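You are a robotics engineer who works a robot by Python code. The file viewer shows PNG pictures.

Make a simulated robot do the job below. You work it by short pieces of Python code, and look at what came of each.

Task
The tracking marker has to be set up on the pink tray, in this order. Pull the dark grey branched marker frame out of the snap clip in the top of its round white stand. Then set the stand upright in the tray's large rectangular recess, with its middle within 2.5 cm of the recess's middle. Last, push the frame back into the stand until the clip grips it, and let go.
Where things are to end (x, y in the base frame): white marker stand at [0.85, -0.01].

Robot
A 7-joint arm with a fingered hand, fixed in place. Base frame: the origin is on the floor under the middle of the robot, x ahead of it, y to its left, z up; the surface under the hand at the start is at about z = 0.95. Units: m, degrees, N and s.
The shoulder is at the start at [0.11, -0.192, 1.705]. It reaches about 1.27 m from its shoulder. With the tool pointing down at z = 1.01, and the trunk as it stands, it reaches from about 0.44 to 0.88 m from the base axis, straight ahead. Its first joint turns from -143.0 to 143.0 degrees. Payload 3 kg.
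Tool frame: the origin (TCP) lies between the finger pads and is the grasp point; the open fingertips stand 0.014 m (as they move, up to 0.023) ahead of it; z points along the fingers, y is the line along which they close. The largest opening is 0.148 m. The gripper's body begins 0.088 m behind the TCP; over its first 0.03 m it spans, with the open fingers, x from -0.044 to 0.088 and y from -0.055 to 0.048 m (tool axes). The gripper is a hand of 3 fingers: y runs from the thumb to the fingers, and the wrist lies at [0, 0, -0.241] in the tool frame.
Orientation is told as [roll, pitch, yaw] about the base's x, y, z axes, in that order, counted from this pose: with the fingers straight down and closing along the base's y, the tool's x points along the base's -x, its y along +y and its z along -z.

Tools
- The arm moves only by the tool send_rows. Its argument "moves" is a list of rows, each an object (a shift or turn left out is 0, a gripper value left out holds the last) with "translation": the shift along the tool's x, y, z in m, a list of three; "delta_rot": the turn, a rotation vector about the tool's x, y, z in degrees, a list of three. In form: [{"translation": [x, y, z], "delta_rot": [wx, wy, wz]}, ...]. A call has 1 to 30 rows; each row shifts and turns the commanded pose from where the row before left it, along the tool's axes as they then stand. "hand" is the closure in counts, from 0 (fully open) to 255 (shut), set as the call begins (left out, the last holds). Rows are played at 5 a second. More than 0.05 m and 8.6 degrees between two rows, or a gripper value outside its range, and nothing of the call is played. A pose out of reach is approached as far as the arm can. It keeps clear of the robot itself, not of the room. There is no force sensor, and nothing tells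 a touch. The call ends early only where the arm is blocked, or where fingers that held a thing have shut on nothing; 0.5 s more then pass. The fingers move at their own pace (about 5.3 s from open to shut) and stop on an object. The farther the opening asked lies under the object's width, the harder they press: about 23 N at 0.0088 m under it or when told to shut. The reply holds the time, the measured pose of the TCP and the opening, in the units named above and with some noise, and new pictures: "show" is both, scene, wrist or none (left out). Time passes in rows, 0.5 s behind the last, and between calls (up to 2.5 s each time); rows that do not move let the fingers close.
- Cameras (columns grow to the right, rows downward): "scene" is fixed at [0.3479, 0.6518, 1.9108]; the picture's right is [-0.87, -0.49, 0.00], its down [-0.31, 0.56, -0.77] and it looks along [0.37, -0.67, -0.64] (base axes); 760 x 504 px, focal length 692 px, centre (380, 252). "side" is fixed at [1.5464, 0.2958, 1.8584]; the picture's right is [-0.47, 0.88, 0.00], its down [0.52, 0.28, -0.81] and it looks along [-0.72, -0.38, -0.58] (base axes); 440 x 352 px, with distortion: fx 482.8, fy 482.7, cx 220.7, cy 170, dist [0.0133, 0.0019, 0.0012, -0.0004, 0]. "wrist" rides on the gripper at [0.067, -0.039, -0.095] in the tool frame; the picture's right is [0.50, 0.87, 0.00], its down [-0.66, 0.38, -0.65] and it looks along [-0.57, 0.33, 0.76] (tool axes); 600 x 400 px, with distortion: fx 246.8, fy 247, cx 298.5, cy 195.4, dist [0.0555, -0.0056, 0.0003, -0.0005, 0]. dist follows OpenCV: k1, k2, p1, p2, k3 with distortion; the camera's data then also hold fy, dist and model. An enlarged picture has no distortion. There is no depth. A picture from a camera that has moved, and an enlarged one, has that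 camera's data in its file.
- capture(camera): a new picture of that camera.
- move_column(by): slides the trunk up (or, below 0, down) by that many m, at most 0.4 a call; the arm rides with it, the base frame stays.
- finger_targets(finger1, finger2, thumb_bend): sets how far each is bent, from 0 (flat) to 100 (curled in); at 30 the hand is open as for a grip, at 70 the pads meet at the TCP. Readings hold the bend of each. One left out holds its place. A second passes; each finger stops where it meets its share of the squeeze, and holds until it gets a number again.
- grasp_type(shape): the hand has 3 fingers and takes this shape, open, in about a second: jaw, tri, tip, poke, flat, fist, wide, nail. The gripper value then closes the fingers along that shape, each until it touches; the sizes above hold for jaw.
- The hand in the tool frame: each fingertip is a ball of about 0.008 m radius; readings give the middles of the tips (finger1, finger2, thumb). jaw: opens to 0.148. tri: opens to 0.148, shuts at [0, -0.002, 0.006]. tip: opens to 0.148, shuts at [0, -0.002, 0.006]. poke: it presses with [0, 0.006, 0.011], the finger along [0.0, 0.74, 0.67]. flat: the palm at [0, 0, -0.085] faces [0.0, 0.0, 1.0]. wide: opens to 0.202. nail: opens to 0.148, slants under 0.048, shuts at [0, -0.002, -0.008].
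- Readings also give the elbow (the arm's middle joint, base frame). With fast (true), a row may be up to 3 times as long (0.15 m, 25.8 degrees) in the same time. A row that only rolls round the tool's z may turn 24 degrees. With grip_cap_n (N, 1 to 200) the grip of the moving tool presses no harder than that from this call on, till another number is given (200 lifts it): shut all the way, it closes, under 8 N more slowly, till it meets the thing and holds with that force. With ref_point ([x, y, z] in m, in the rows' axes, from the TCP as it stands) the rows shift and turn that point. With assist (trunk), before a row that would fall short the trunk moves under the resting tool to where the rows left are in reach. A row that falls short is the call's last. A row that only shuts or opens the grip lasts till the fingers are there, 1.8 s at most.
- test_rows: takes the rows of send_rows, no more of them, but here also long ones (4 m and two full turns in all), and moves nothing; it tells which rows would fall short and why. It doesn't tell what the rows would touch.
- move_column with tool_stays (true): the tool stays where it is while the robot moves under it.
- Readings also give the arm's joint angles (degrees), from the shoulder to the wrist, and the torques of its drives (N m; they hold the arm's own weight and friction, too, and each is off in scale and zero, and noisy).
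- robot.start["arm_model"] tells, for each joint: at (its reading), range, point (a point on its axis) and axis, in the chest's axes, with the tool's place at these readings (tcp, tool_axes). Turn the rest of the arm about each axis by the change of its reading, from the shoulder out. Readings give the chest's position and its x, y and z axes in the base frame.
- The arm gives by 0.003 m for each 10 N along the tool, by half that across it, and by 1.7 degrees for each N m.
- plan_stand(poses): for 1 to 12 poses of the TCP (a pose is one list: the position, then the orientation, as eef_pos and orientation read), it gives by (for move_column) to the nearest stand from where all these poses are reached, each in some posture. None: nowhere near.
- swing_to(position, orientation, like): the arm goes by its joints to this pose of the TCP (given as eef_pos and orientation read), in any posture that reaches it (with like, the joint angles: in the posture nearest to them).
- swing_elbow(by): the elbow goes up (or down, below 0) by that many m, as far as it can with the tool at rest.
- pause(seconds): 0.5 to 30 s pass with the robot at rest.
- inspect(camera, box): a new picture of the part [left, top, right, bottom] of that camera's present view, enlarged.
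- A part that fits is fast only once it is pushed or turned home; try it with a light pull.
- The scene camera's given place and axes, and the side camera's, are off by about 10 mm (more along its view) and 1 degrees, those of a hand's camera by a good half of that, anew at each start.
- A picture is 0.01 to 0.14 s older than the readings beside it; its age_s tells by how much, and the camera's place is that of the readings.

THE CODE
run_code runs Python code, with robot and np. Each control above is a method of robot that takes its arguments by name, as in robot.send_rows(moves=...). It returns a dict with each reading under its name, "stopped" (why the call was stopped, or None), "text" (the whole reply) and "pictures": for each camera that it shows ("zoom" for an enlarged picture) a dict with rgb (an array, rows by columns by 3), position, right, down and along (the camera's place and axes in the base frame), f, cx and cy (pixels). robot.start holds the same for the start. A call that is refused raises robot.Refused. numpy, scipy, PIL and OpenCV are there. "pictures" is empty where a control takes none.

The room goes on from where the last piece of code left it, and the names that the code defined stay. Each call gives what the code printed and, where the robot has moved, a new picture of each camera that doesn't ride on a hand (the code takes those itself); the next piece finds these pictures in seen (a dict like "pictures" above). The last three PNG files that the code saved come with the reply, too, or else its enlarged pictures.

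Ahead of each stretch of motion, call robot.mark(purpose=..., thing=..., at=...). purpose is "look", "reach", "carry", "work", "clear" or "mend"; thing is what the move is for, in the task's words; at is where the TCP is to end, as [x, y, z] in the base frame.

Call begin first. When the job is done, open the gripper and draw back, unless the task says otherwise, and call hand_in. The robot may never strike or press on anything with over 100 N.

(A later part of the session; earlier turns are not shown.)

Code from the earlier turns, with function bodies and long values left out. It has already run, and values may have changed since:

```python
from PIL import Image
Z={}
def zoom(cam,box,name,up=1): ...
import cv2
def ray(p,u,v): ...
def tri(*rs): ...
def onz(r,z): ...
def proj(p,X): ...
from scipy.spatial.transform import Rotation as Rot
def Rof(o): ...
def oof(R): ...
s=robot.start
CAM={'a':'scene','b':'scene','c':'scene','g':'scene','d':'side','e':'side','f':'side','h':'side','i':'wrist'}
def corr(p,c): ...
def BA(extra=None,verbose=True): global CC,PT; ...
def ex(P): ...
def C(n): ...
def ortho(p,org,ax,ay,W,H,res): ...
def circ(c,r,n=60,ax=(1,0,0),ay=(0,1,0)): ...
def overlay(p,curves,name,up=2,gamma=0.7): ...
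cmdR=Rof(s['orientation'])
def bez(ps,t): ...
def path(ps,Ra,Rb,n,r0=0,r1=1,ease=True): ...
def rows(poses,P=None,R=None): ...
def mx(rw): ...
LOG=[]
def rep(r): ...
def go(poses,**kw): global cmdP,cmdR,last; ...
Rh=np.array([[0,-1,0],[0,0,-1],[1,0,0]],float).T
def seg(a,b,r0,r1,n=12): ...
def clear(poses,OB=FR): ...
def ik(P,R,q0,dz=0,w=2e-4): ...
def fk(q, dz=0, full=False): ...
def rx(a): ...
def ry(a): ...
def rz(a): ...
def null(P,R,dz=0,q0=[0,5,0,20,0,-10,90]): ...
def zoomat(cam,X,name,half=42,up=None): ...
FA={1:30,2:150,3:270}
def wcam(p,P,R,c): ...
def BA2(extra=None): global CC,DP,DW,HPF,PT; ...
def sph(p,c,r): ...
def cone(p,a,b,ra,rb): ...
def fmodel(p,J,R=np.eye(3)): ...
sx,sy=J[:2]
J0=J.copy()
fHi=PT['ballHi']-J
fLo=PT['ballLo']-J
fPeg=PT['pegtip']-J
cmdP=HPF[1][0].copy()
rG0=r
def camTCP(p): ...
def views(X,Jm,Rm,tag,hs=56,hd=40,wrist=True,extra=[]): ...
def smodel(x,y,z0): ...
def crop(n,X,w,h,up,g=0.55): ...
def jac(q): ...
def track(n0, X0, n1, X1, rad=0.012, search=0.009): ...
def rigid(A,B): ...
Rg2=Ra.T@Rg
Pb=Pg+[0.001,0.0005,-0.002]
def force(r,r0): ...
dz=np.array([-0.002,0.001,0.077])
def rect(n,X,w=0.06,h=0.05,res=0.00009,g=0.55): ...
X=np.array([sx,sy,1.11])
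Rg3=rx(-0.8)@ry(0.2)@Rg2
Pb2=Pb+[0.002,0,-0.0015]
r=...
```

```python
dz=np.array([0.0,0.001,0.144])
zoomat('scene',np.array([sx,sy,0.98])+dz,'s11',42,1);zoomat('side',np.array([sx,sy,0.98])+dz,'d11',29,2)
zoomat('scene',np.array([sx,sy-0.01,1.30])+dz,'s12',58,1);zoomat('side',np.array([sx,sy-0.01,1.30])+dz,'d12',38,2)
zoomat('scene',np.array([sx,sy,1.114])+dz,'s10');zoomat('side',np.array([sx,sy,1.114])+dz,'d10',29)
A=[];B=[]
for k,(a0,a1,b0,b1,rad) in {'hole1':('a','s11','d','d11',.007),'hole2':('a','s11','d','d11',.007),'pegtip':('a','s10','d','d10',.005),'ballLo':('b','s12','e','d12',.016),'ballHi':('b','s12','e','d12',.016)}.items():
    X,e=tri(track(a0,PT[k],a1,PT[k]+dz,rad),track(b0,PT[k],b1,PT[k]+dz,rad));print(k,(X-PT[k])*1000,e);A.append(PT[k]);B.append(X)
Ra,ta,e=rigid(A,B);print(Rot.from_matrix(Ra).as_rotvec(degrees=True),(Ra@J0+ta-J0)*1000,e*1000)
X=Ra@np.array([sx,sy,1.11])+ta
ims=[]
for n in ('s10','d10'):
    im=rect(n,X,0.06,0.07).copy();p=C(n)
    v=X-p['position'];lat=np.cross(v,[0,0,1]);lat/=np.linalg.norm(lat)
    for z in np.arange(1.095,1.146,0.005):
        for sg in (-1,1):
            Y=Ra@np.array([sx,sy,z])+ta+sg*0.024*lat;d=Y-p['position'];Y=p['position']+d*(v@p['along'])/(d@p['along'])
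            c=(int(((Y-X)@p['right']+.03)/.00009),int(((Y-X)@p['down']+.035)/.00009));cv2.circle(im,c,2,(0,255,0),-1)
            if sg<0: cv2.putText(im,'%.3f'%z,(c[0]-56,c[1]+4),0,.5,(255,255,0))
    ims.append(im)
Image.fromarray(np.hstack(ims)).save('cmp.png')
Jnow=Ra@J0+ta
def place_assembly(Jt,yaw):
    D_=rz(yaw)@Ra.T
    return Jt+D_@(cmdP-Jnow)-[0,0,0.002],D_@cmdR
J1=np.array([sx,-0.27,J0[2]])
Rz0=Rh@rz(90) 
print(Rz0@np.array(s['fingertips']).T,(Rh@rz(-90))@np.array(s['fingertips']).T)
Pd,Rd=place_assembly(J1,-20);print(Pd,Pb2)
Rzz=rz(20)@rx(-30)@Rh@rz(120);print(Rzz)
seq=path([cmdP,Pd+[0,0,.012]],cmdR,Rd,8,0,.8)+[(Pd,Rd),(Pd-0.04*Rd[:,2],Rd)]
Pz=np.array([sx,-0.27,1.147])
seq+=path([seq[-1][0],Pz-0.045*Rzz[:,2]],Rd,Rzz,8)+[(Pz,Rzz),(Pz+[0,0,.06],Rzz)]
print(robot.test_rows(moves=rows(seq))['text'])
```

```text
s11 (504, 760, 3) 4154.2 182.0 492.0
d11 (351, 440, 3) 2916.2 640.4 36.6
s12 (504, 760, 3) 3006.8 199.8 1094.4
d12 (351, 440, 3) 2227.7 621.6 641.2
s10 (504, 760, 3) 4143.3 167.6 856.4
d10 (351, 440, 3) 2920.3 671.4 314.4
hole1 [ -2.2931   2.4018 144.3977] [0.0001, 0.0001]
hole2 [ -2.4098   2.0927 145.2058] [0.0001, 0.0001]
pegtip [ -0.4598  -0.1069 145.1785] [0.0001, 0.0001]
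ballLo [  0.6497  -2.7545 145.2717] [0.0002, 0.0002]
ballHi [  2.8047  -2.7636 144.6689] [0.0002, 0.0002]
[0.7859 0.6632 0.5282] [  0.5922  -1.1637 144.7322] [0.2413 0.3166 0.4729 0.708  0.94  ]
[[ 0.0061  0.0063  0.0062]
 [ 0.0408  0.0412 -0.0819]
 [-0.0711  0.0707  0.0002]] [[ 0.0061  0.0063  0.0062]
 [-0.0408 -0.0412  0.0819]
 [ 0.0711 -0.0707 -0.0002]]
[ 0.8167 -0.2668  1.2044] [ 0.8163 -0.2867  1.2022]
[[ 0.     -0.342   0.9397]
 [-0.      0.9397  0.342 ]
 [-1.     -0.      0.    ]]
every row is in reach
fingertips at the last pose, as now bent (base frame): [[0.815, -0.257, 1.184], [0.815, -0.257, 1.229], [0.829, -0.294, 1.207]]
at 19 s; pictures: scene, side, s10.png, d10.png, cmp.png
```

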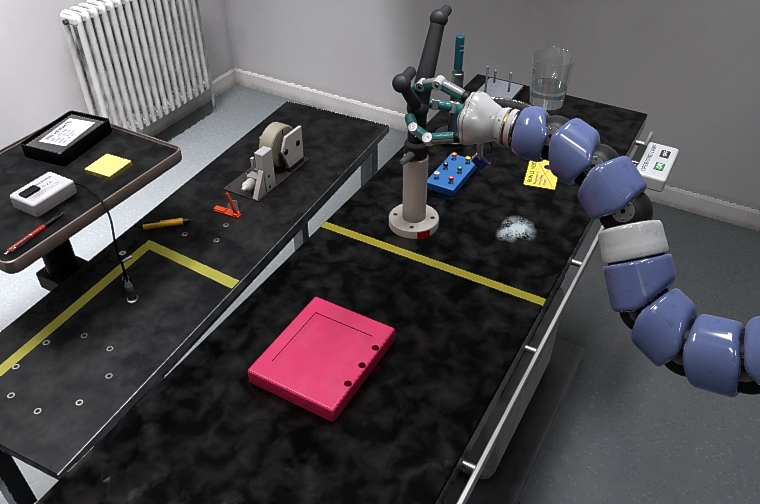

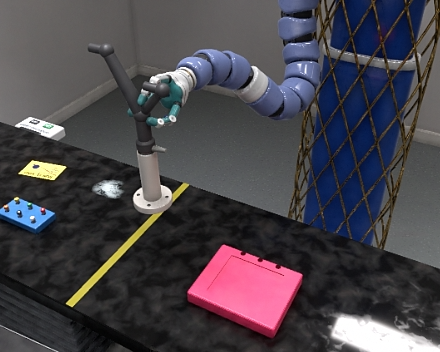

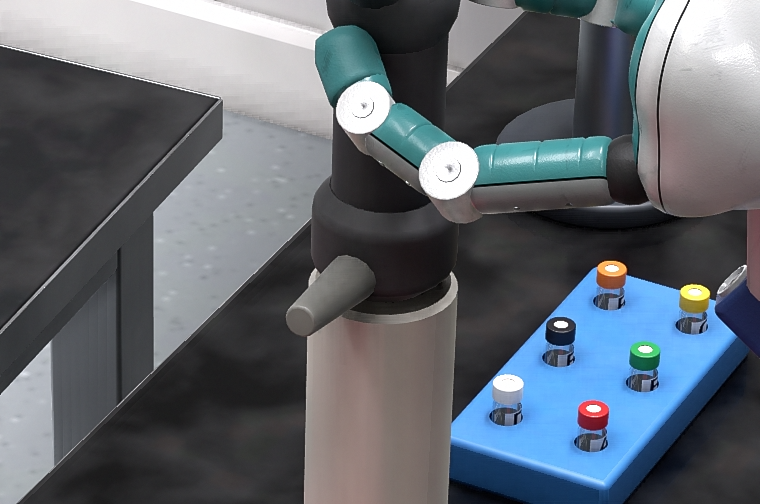

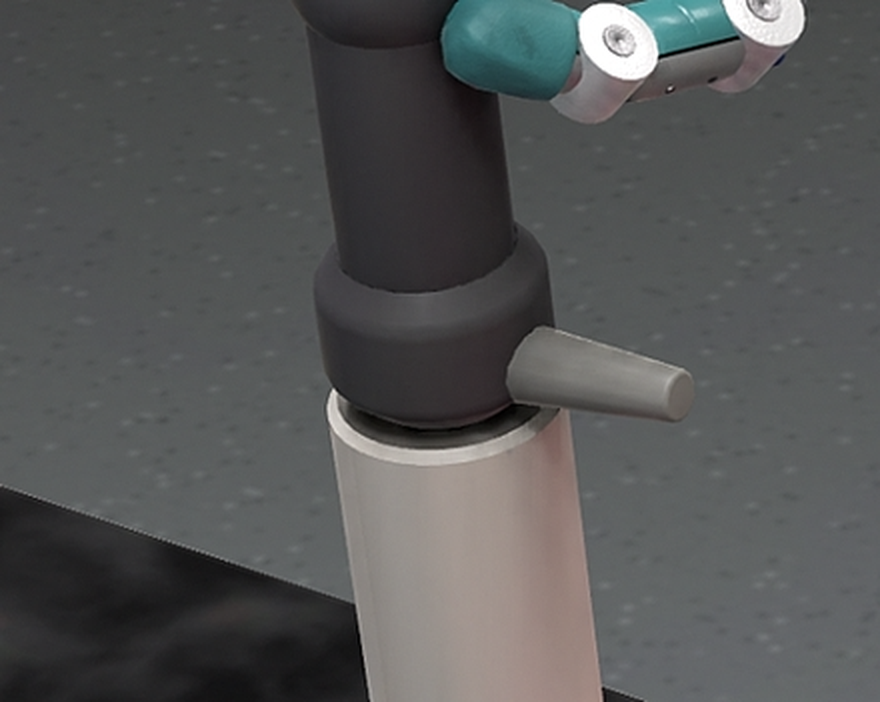

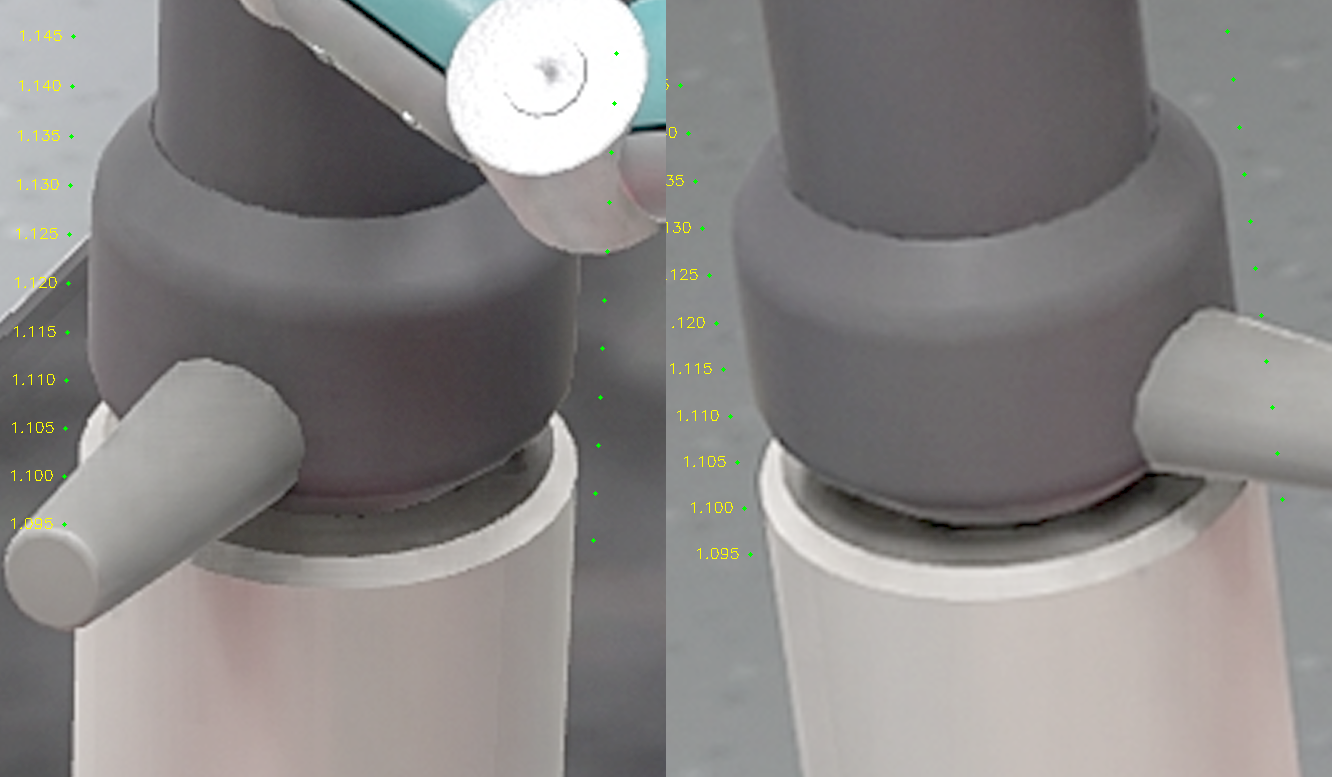

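```python
Pd=Pd+[0,0,0.002]
robot.mark(purpose='mend',thing='white marker stand',at=[float(a) for a in Pd])
r=go(path([cmdP,Pd+[0,0,.05],Pd+[0,0,.012]],cmdR,Rd,8,0,0.85)+[(Pd+[0,0,z],Rd) for z in (.007,.003,0)]);print('force',force(r,rG0))
views([0.816,-0.27,1.08],J1,rz(-20),'14',72,56,extra=smodel(sx,-0.27,0.951),wrist=False)
```

```text
stopped None
clock 21.9
eef_pos [0.8159, -0.2663, 1.2062]
orientation [88.4, -70.6, -109.6]
finger_gap 0.0421
bend [61.0, 62.0, 58.0]
fingertips [[0.0233, 0.0124, 0.0046], [-0.0221, 0.0114, 0.0053], [-0.0004, -0.029, 0.0044]]
joint angles [13.1, -0.6, -24.6, 27.4, -18.4, -4.4, -102.1]
joint torques [0.37, 20.5, -5.79, 9.31, 0.33, 5.62, -0.09]
err mm [-0.8429  0.5487 -0.2048] deg [ 0.3927  0.1592 -0.0229]
force [ 1.9463  0.386  12.9971]
s14 (504, 760, 3) 2423.3 280.2 311.5
d14 (351, 440, 3) 1513.3 416.1 53.3
at 22 s; pictures: scene, side, s14.png, d14.png
```

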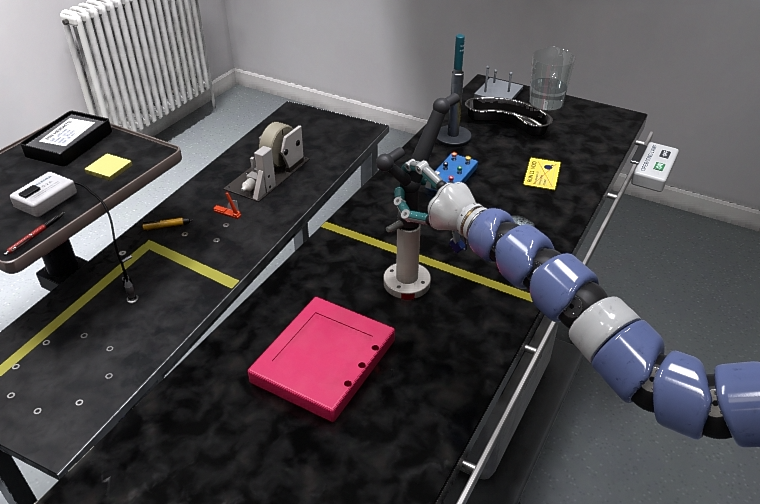

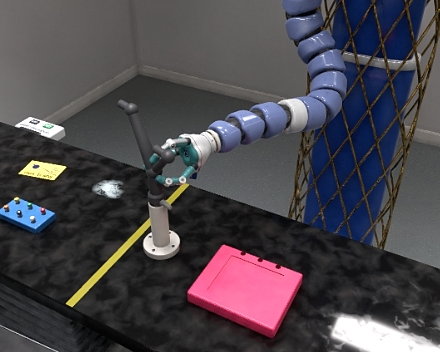

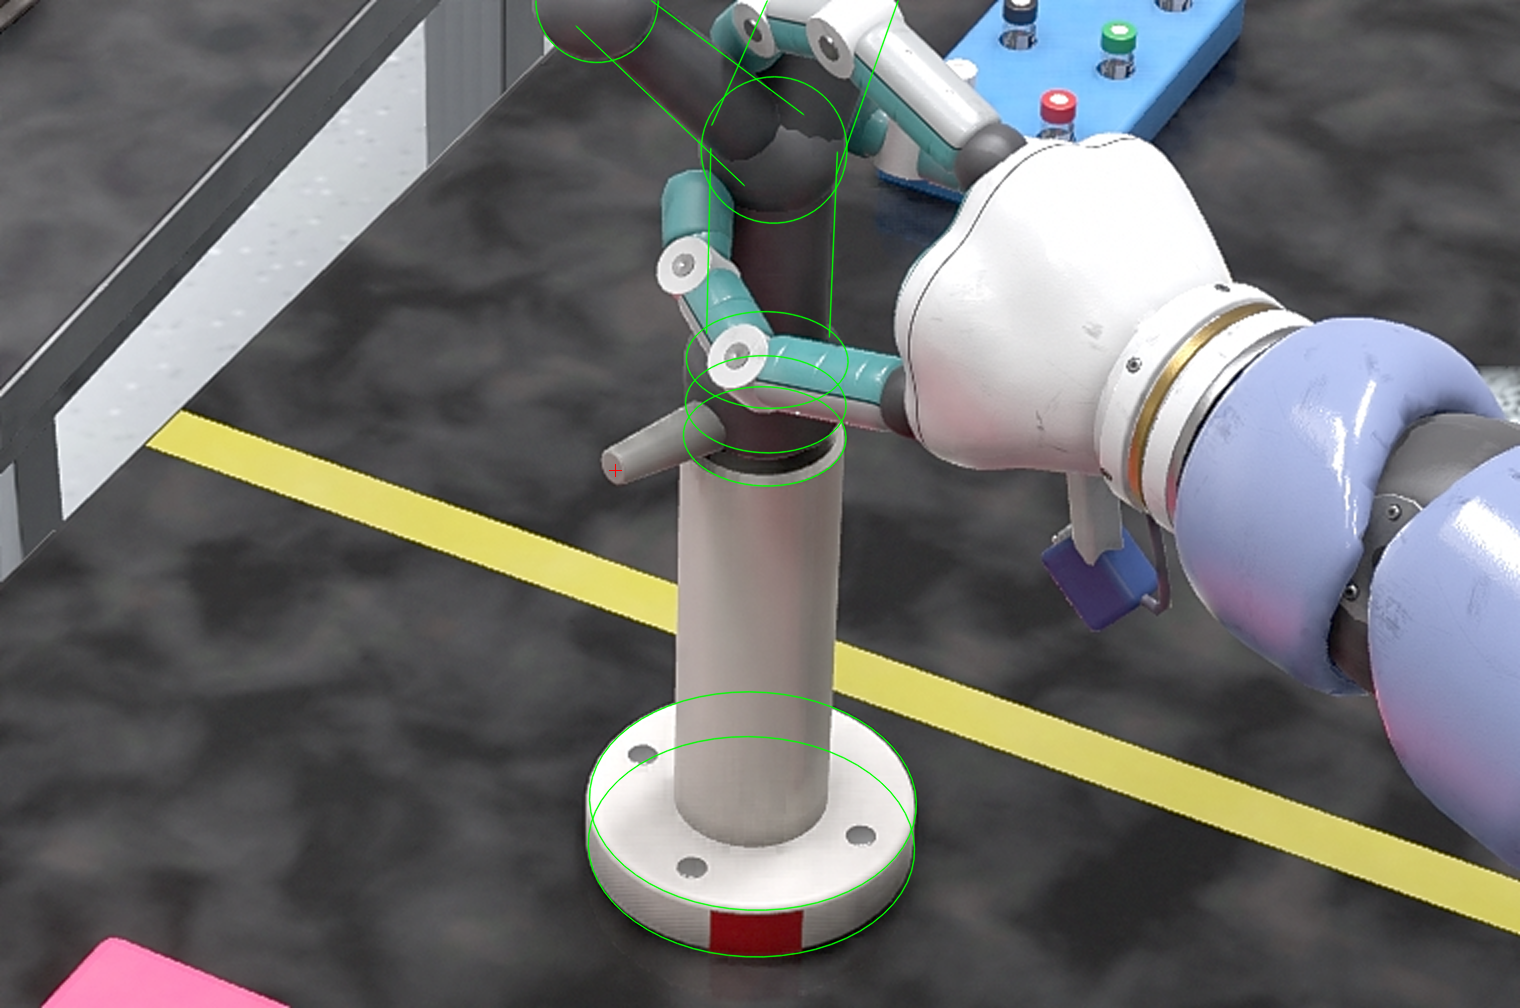

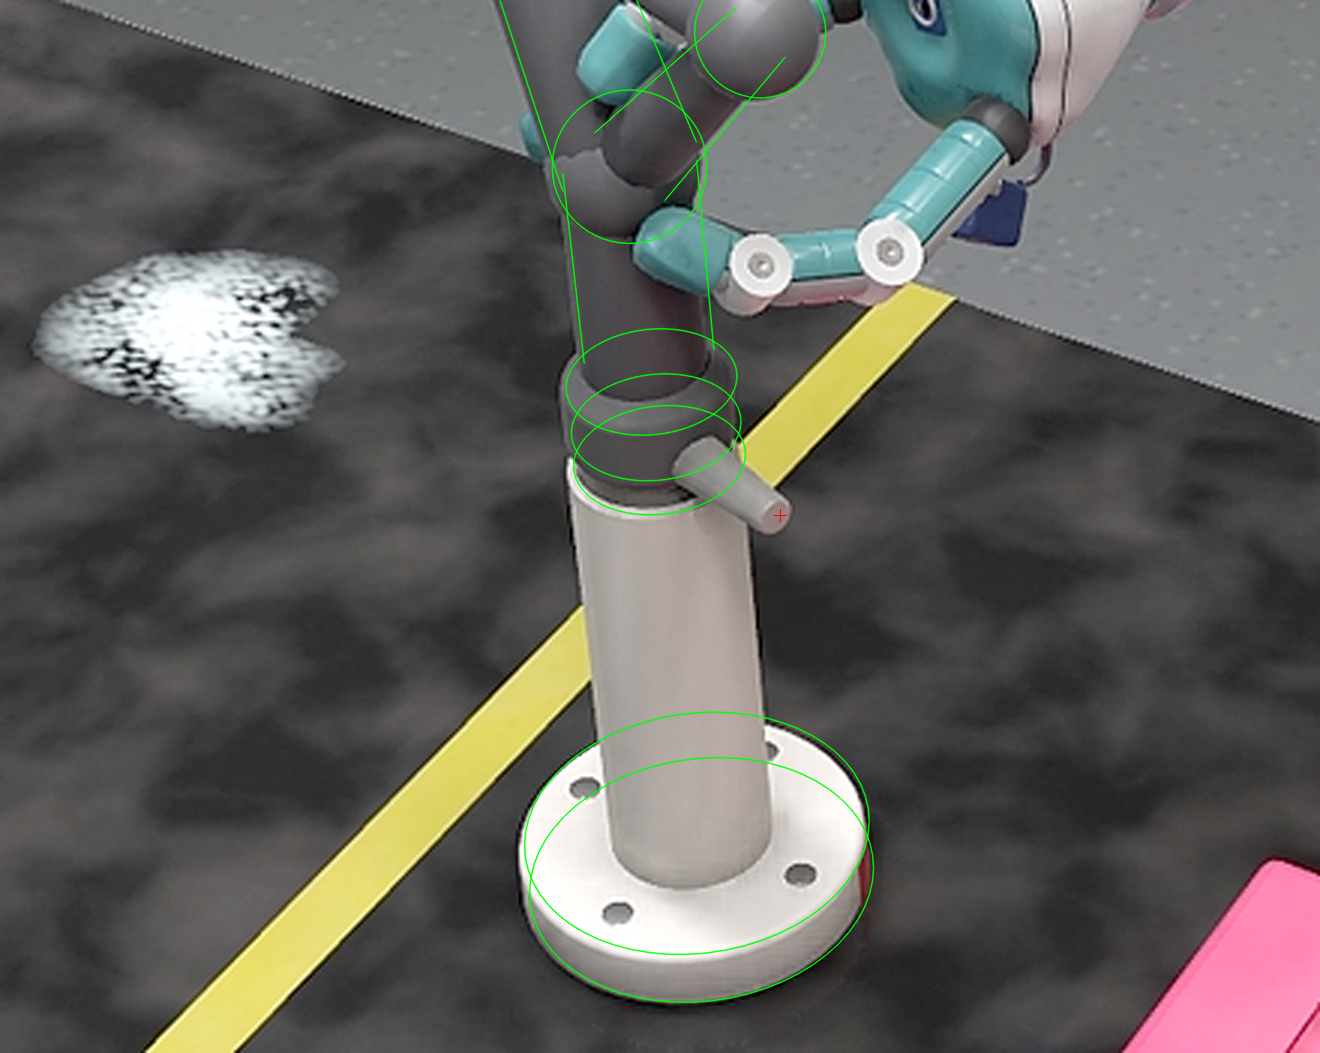

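```python
def handpts(rs):
    out=[]
    for f,r_ in zip((1,2,3),rs):
        a=np.radians(FA[f]);e=np.array([np.cos(a),np.sin(a),0]);ez=np.array([0,0,1.])
        d=e*np.interp(r_,[.008,.027,.0585,.082],[.027,.046,.0665,.0784])+ez*np.interp(r_,[.008,.027,.0585,.082],[-.005,-.007,-.0148,-.0158])
        m=e*np.interp(r_,[.008,.027,.0585,.082],[.045,.058,.067,.0664])+ez*np.interp(r_,[.008,.027,.0585,.082],[-.035,-.04,-.0487,-.048])
        out+=seg(e*r_+ez*.006,d,.0085,.011,6)+seg(d,m,.012,.013,6)+seg(m,e*.035-ez*.093,.013,.012,8)
    return np.array(out+seg([0,0,-.135],[0,0,-.24],.055,.06,5)+[np.r_[.075,-.043,-.103,.022]])
def asm(Jc,R):
    T=lambda v:Jc+R@np.array(v)
    return np.array(seg(Jc,T(fHi),.0175,.011,20)+seg(Jc,T(fLo),.012,.008,15)+[np.r_[Jc,.019],np.r_[T(fHi),.015],np.r_[T(fLo),.015]]+seg(Jc,T([0,0,-.07]),.0165,.0165)+seg(T([0,0,-.076]),T([0,0,-.22]),.0222,.0222,25)+seg(T(fPeg),T([0,.02,-.0787]),.005,.007)+seg(T(fHi),T(fHi-[0,.036,0]),.009,.009)+seg(T(fLo),T(fLo-[0,.036,0]),.009,.009))
J1=np.array([0.8178,-0.271,1.198])
HD=handpts([.053]*3)
Rzz=rz(20)@rx(-30)@Rh@rz(120)
lat=Rzz[:,1]
Pz=np.array([J1[0],J1[1],1.146])+0.007*lat-0.003*Rzz[:,2]
P0=cmdP-[0,0,.0012];P1=P0-0.03*Rd[:,2]
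pa=[(P0-0.012*Rd[:,2],Rd),(P1,Rd)]+path([P1,P1-0.035*Rd[:,2],Pz-0.075*Rzz[:,2],Pz-0.035*Rzz[:,2]],Rd,Rzz,10,0,1,False)+[(Pz-d*Rzz[:,2],Rzz) for d in (.022,.01,.003,0)]
cl=clear(pa,asm(J1,rz(-20)));print(cl,mx(rows(pa,P0,Rd)))
t=robot.test_rows(moves=rows(pa))['text'];print(t)
r=go([(P0,Rd)]);print('force',force(r,rG0))
r=go([(P0,Rd)],hand=100)
if t.startswith('every') and min(cl)>0.002:
    robot.mark(purpose='mend',thing='dark grey branched marker frame',at=[float(a) for a in Pz])
    r=go(pa[:12],show='wrist');rZ0=r
views([0.816,-0.27,1.10],J1,rz(-20),'15',72,56,extra=smodel(J1[0],J1[1],0.951))
```

```text
[0.001, 0.013, 0.023, 0.033, 0.036, 0.036, 0.035, 0.033, 0.031, 0.028, 0.022, 0.016, 0.008, 0.004, 0.003, 0.003] (np.float64(0.01799999999999995), np.float64(4.516676788138818))
every row is in reach
fingertips at the last pose, as now bent (base frame): [[0.811, -0.252, 1.123], [0.812, -0.253, 1.168], [0.825, -0.291, 1.146]]
stopped None
clock 22.4
eef_pos [0.8154, -0.2664, 1.2061]
orientation [88.5, -70.7, -109.7]
finger_gap 0.0418
bend [61.0, 62.0, 58.0]
fingertips [[0.0233, 0.0124, 0.0046], [-0.0221, 0.0114, 0.0053], [-0.0004, -0.029, 0.0044]]
joint angles [13.1, -0.6, -24.6, 27.4, -18.3, -4.4, -102.1]
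joint torques [0.74, 16.89, -6.09, 7.14, 0.37, 3.55, -0.06]
err mm [-1.3429  0.4487  0.8952] deg [ 0.2874  0.1616 -0.0287]
force [ 3.4081 -0.1621  7.1864]
stopped None
clock 23.9
eef_pos [0.815, -0.2659, 1.2064]
orientation [88.6, -70.7, -109.7]
finger_gap 0.0896
bend [46.0, 46.0, 46.0]
fingertips [[0.0463, 0.0261, 0.006], [-0.0456, 0.0261, 0.0058], [0.0004, -0.0538, 0.006]]
joint angles [13.2, -0.6, -24.5, 27.3, -18.3, -4.4, -102.0]
joint torques [-0.26, 13.52, -6.73, 2.52, 0.14, 0.85, -0.07]
err mm [-1.7429  0.9487  1.1952] deg [0.2761 0.1307 0.0657]
s15 (504, 760, 3) 2423.3 280.2 343.0
d15 (351, 440, 3) 1513.3 416.1 72.0
w15 (396, 600, 3) 343.1 297.7 211.6
at 24 s; pictures: scene, side, s15.png, d15.png, w15.png
```

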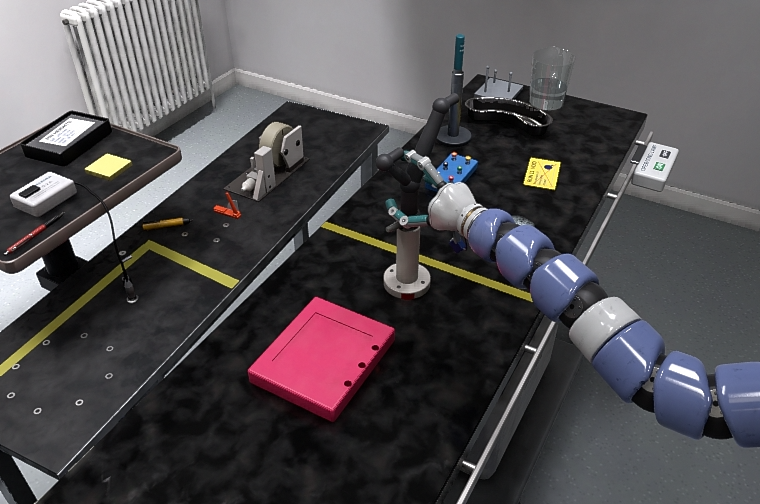

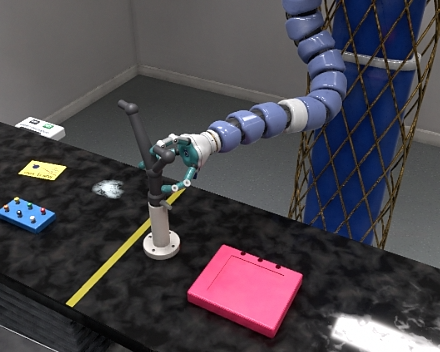

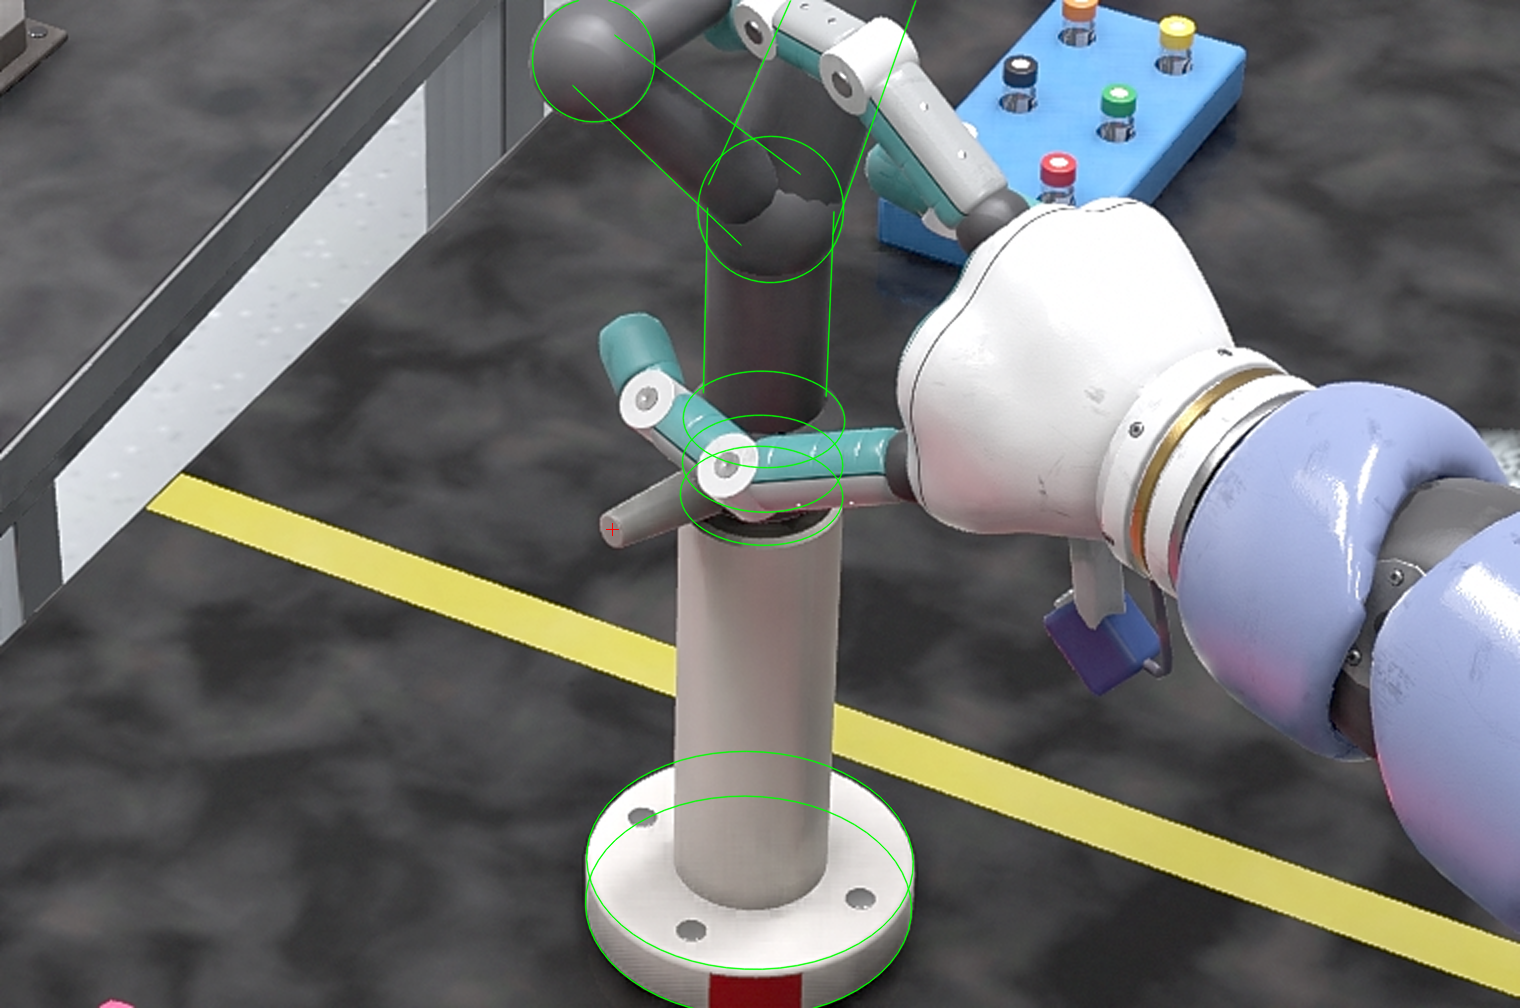

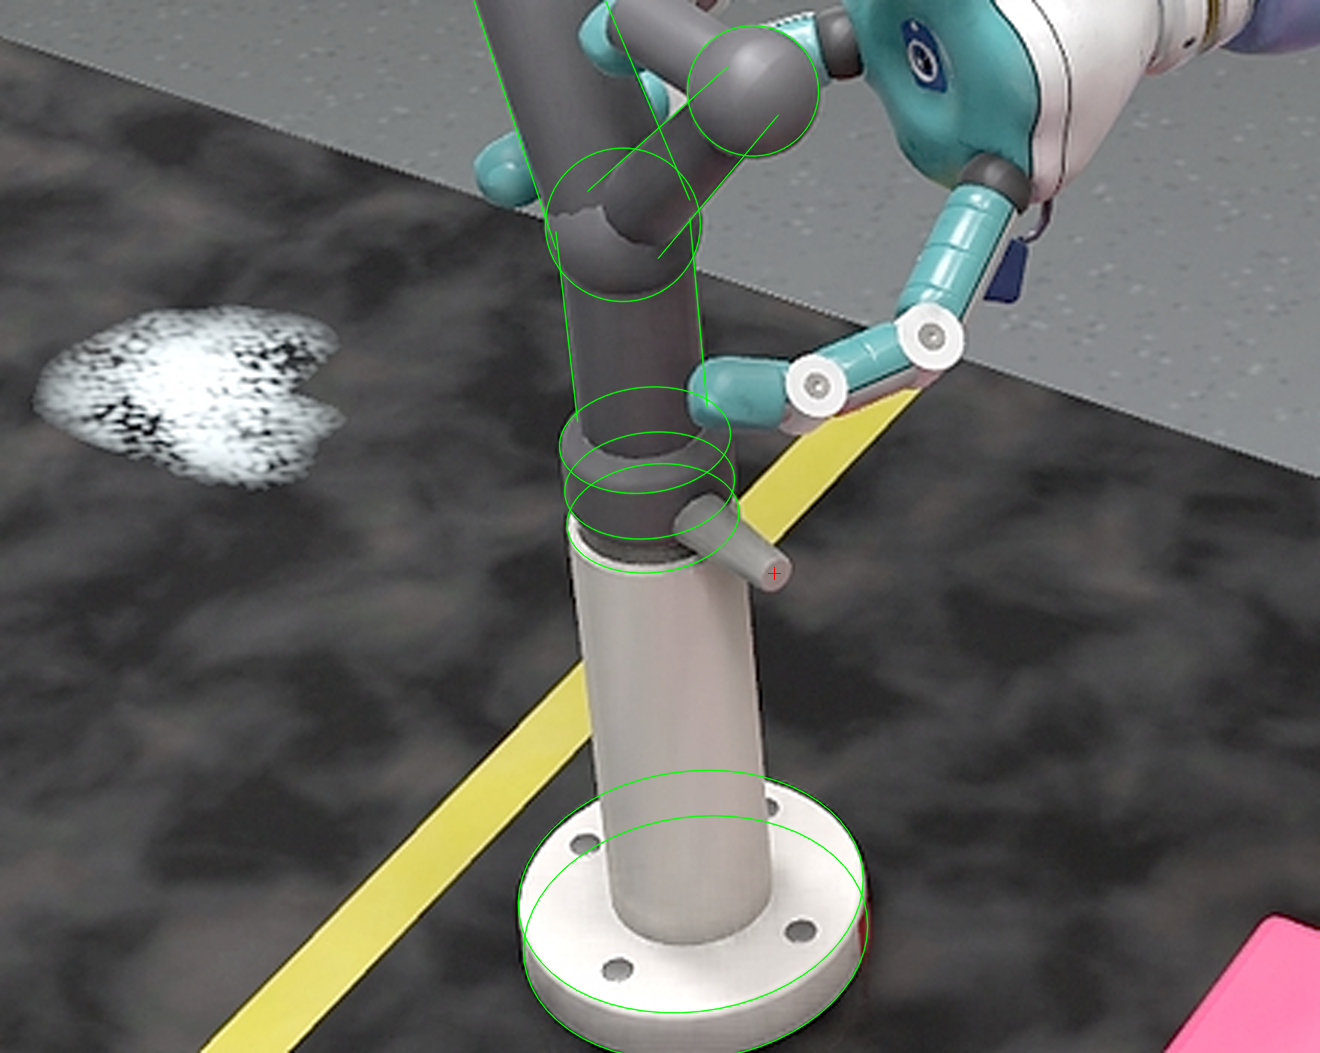

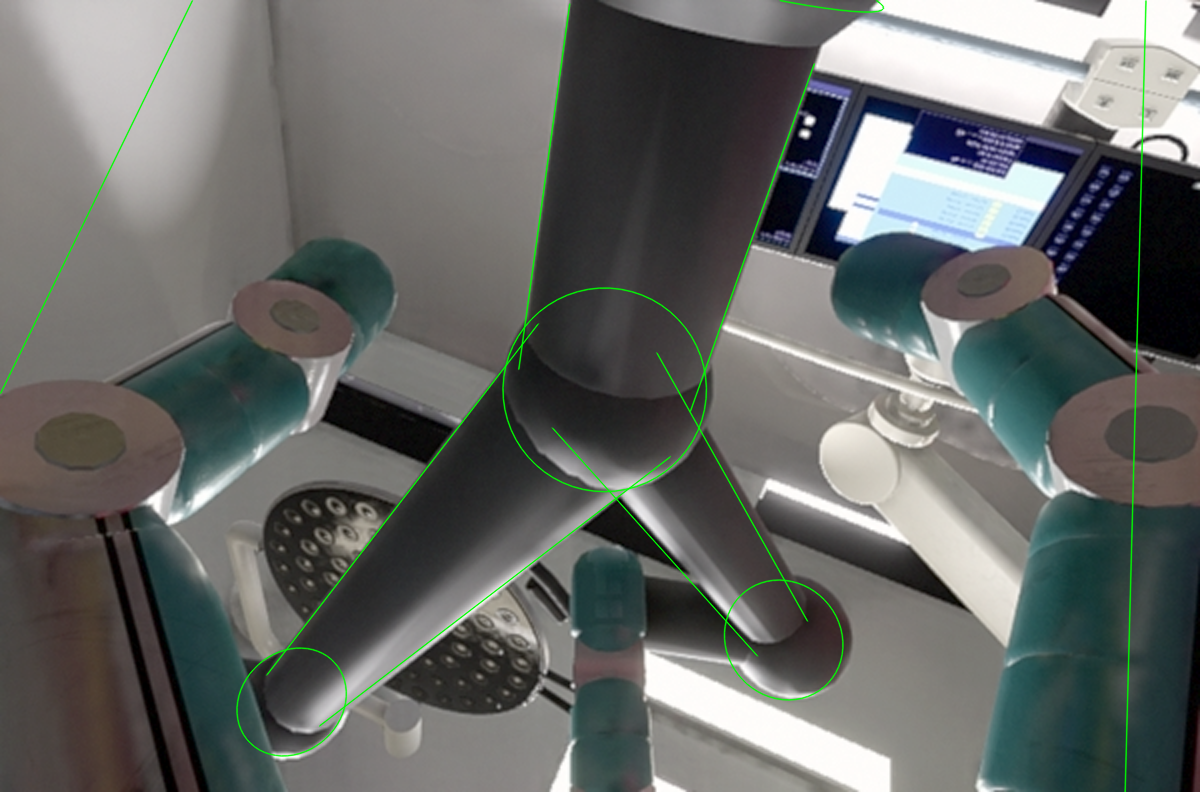

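```python
J1=np.array([0.8179,-0.2712,1.198])
Rzz=rz(20)@rx(-30)@Rh@rz(118)
lat=rz(20)@[0,1,0]
Pz=np.array([J1[0],J1[1],1.1430])+0.0085*lat-0.004*Rzz[:,2]
P1=P0-0.03*Rd[:,2]-[0,0,.008]
pa=[(P0-0.004*Rd[:,2]-[0,0,.002],Rd),(P0-0.015*Rd[:,2]-[0,0,.005],Rd),(P1,Rd)]+path([P1,P1-0.025*Rd[:,2]-[0,0,.01],Pz-0.07*Rzz[:,2],Pz-0.035*Rzz[:,2]],Rd,Rzz,10,0,1,False)+[(Pz-d*Rzz[:,2]+l_*lat,Rzz) for d,l_ in ((.022,.002),(.011,.002),(.004,.002),(0,.001))]
cl=clear(pa,asm(J1,rz(-20)));print(cl,mx(rows(pa)))
t=robot.test_rows(moves=rows(pa))['text'];print(t)
if t.startswith('every') and min(cl[1:])>0.001:
    robot.mark(purpose='mend',thing='dark grey branched marker frame',at=[float(a) for a in Pz])
    r=go(pa,hand=90,show='wrist');rZ0=r
    def tipc(n,r): return [sph(C(n),cmdP+cmdR@np.array(t),.008) for t in r['fingertips']]
    def look(tag,X=None,hs=48,hd=34,Jm=None,Rm=None,tips=True,wrist=False):
        zoomat('scene',X,'s'+tag,hs,2);zoomat('side',X,'d'+tag,hd,3)
        for n,up in (('s'+tag,2),('d'+tag,3)):
            overlay(C(n),(tipc(n,last) if tips else [])+(fmodel(C(n),Jm,Rm) if Jm is not None else []),n+'.png',up)
        if wrist:
            p=robot.capture(camera='wrist')['pictures']['wrist'];Z['w'+tag]=p;CAM['w'+tag]='wrist'
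            p=wcam(p,cmdP,cmdR,CC[2]);overlay(p,fmodel(p,Jm,Rm)[:-2] if Jm is not None else [],'w'+tag+'.png',2)
    look('16',[0.81,-0.27,1.14],Jm=J1,Rm=rz(-20),wrist=True)
```

```text
[-0.002, 0.006, 0.016, 0.021, 0.026, 0.029, 0.03, 0.03, 0.029, 0.028, 0.026, 0.022, 0.016, 0.01, 0.006, 0.005, 0.004] (np.float64(0.015284656039587265), np.float64(4.60133909030888))
every row is in reach
fingertips at the last pose, as now bent (base frame): [[0.806, -0.238, 1.096], [0.805, -0.235, 1.188], [0.833, -0.311, 1.145]]
stopped None
clock 28.5
eef_pos [0.8093, -0.2637, 1.1427]
orientation [-93.6, -88.1, 113.6]
finger_gap 0.0969
bend [44.0, 44.0, 44.0]
fingertips [[0.0485, 0.0284, 0.0048], [-0.0489, 0.0282, 0.006], [0.0004, -0.0559, 0.0057]]
joint angles [-19.6, -3.2, 33.2, 20.6, 36.5, 4.9, -61.5]
joint torques [-0.83, 8.77, 11.56, 2.91, 0.01, 1.02, -0.25]
err mm [-1.592 -0.059 -0.3  ] deg [ 0.1383 -0.0766  0.0021]
s16 (504, 760, 3) 3634.9 212.0 472.5
d16 (351, 440, 3) 2488.9 545.4 82.6
at 29 s; pictures: scene, side, s16.png, d16.png, w16.png
```

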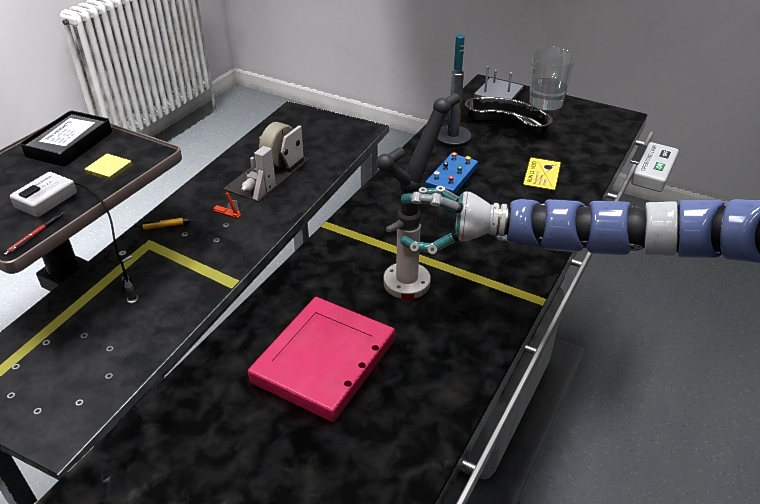

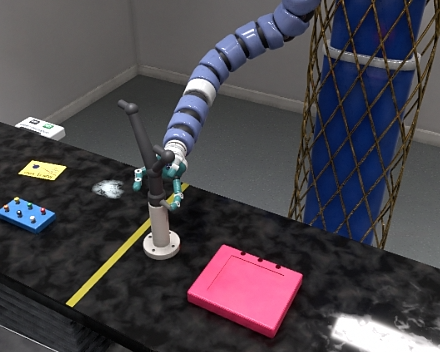

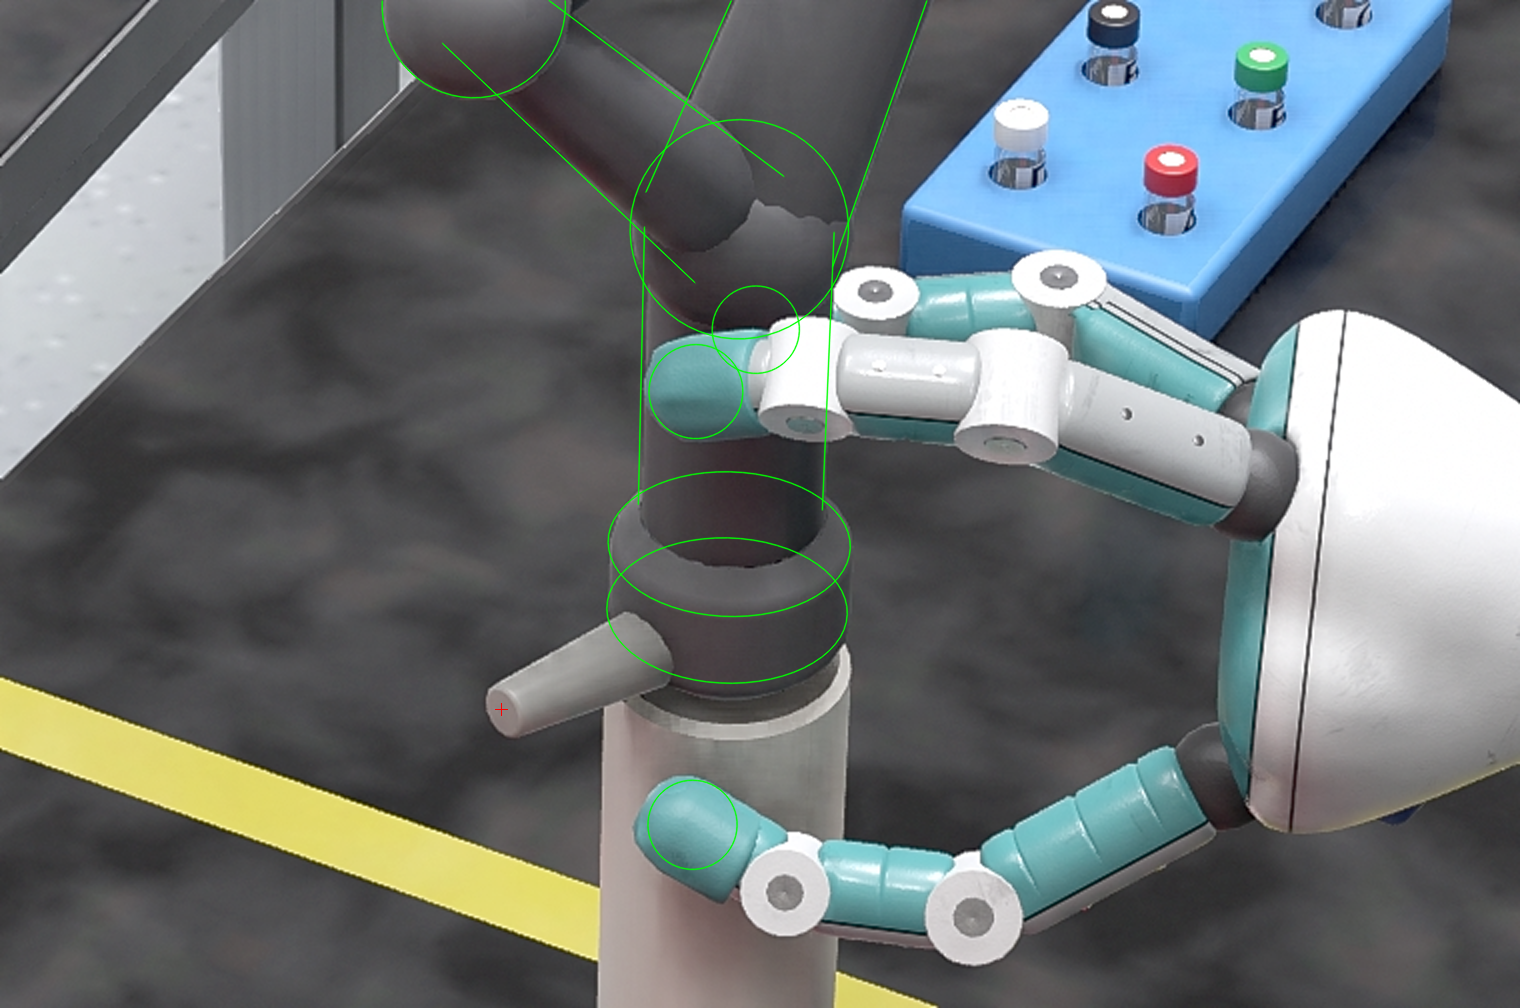

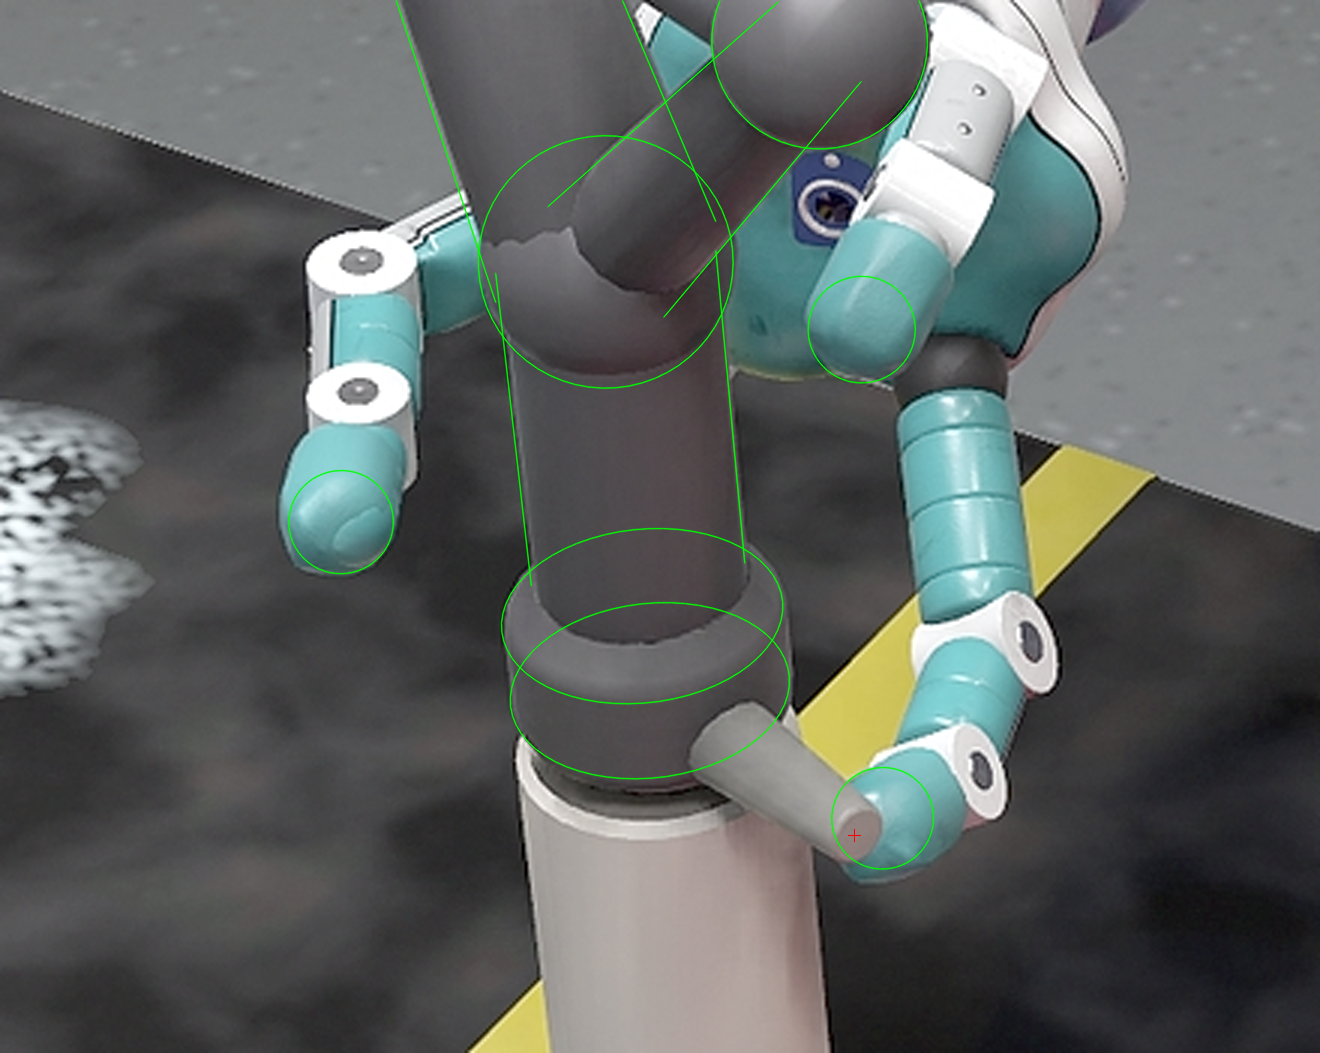

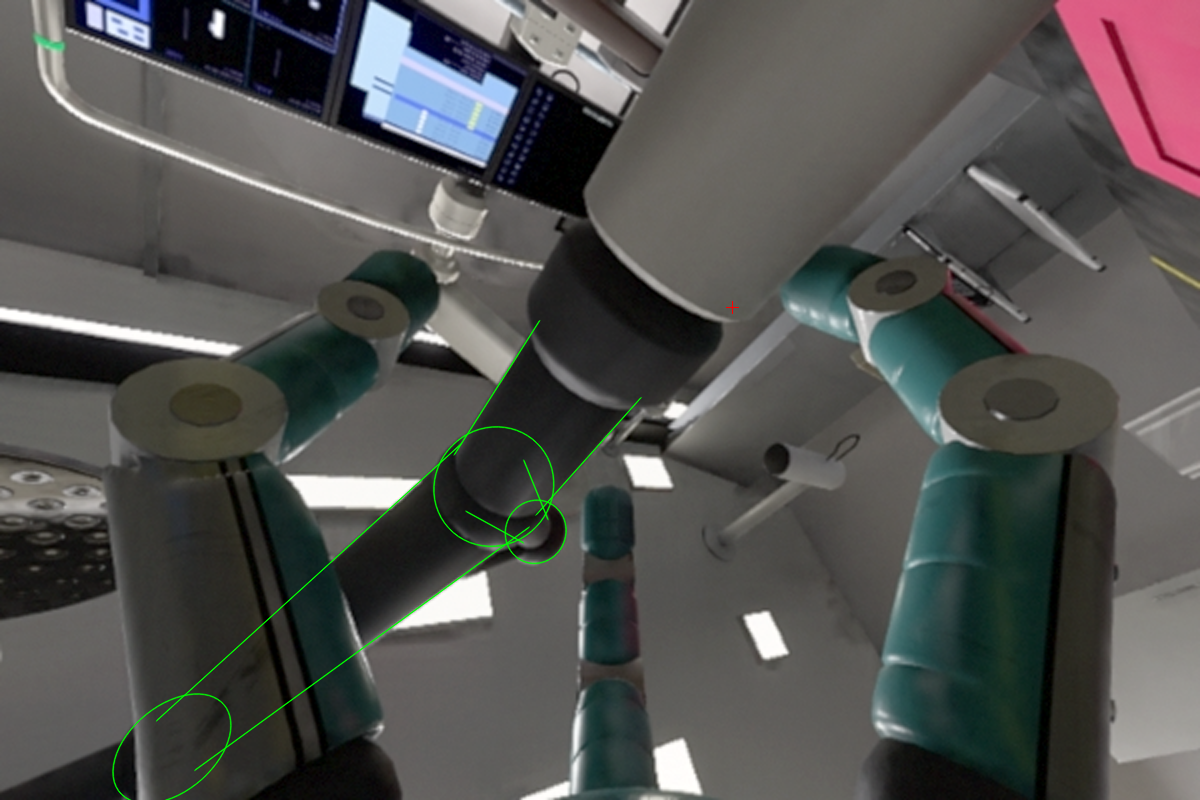

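```python
def ft(**kw):
    global last
    last=robot.finger_targets(**kw);LOG.append(last)
    print(kw,'->',last['stopped'],last['clock'],last['bend'],[round(float(np.hypot(t[0],t[1]))*1000,1) for t in last['fingertips']],last['fingertips'],'F',force(last,rZ0))
    return last
r=ft(finger1=52.7,finger2=59.7,thumb_bend=55)
print(r['text'])
look('17',[0.81,-0.27,1.135],42,29,wrist=False)
zoom('wrist',[180,60,480,300],'w17',2)
```

```text
{'finger1': 52.7, 'finger2': 59.7, 'thumb_bend': 55} -> None 29.5 [52.0, 58.0, 55.0] [42.2, 30.4, 36.1] [[0.0367, 0.0209, 0.0063], [-0.0263, 0.0153, 0.0059], [-0.0003, -0.0361, 0.0055]] F [ 1.9856 -1.0375 -0.3895]
clock: 29.5
eef_pos: [0.8092, -0.2636, 1.1427]
orientation: [-93.4, -88.1, 113.4]
finger_gap: 0.0528
shape: fingers
bend: [52.0, 58.0, 55.0]
fingertips: [[0.0367, 0.0209, 0.0063], [-0.0263, 0.0153, 0.0059], [-0.0003, -0.0361, 0.0055]]
joint angles: [-19.6, -3.2, 33.2, 20.6, 36.5, 4.9, -61.5]
joint torques: [0.04, 9.43, 10.64, 2.15, 0.19, 0.9, 0.15]
elbow: [0.2926, -0.4191, 1.1938]
trunk travel left (down, up): [-0.823, 0.067]
chest position: [0.0024, -0.0023, 1.6199]
chest axes: [[1.0, 0.0, -0.001], [0.0, 1.0, 0.0019], [0.001, -0.0019, 1.0]]
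s17 (504, 760, 3) 4154.2 188.0 486.0
d17 (351, 440, 3) 2916.2 598.2 54.6
w17 (396, 600, 3) 412.9 249.8 222.7
at 29 s; pictures: scene, side, s17.png, d17.png, w17.png
```

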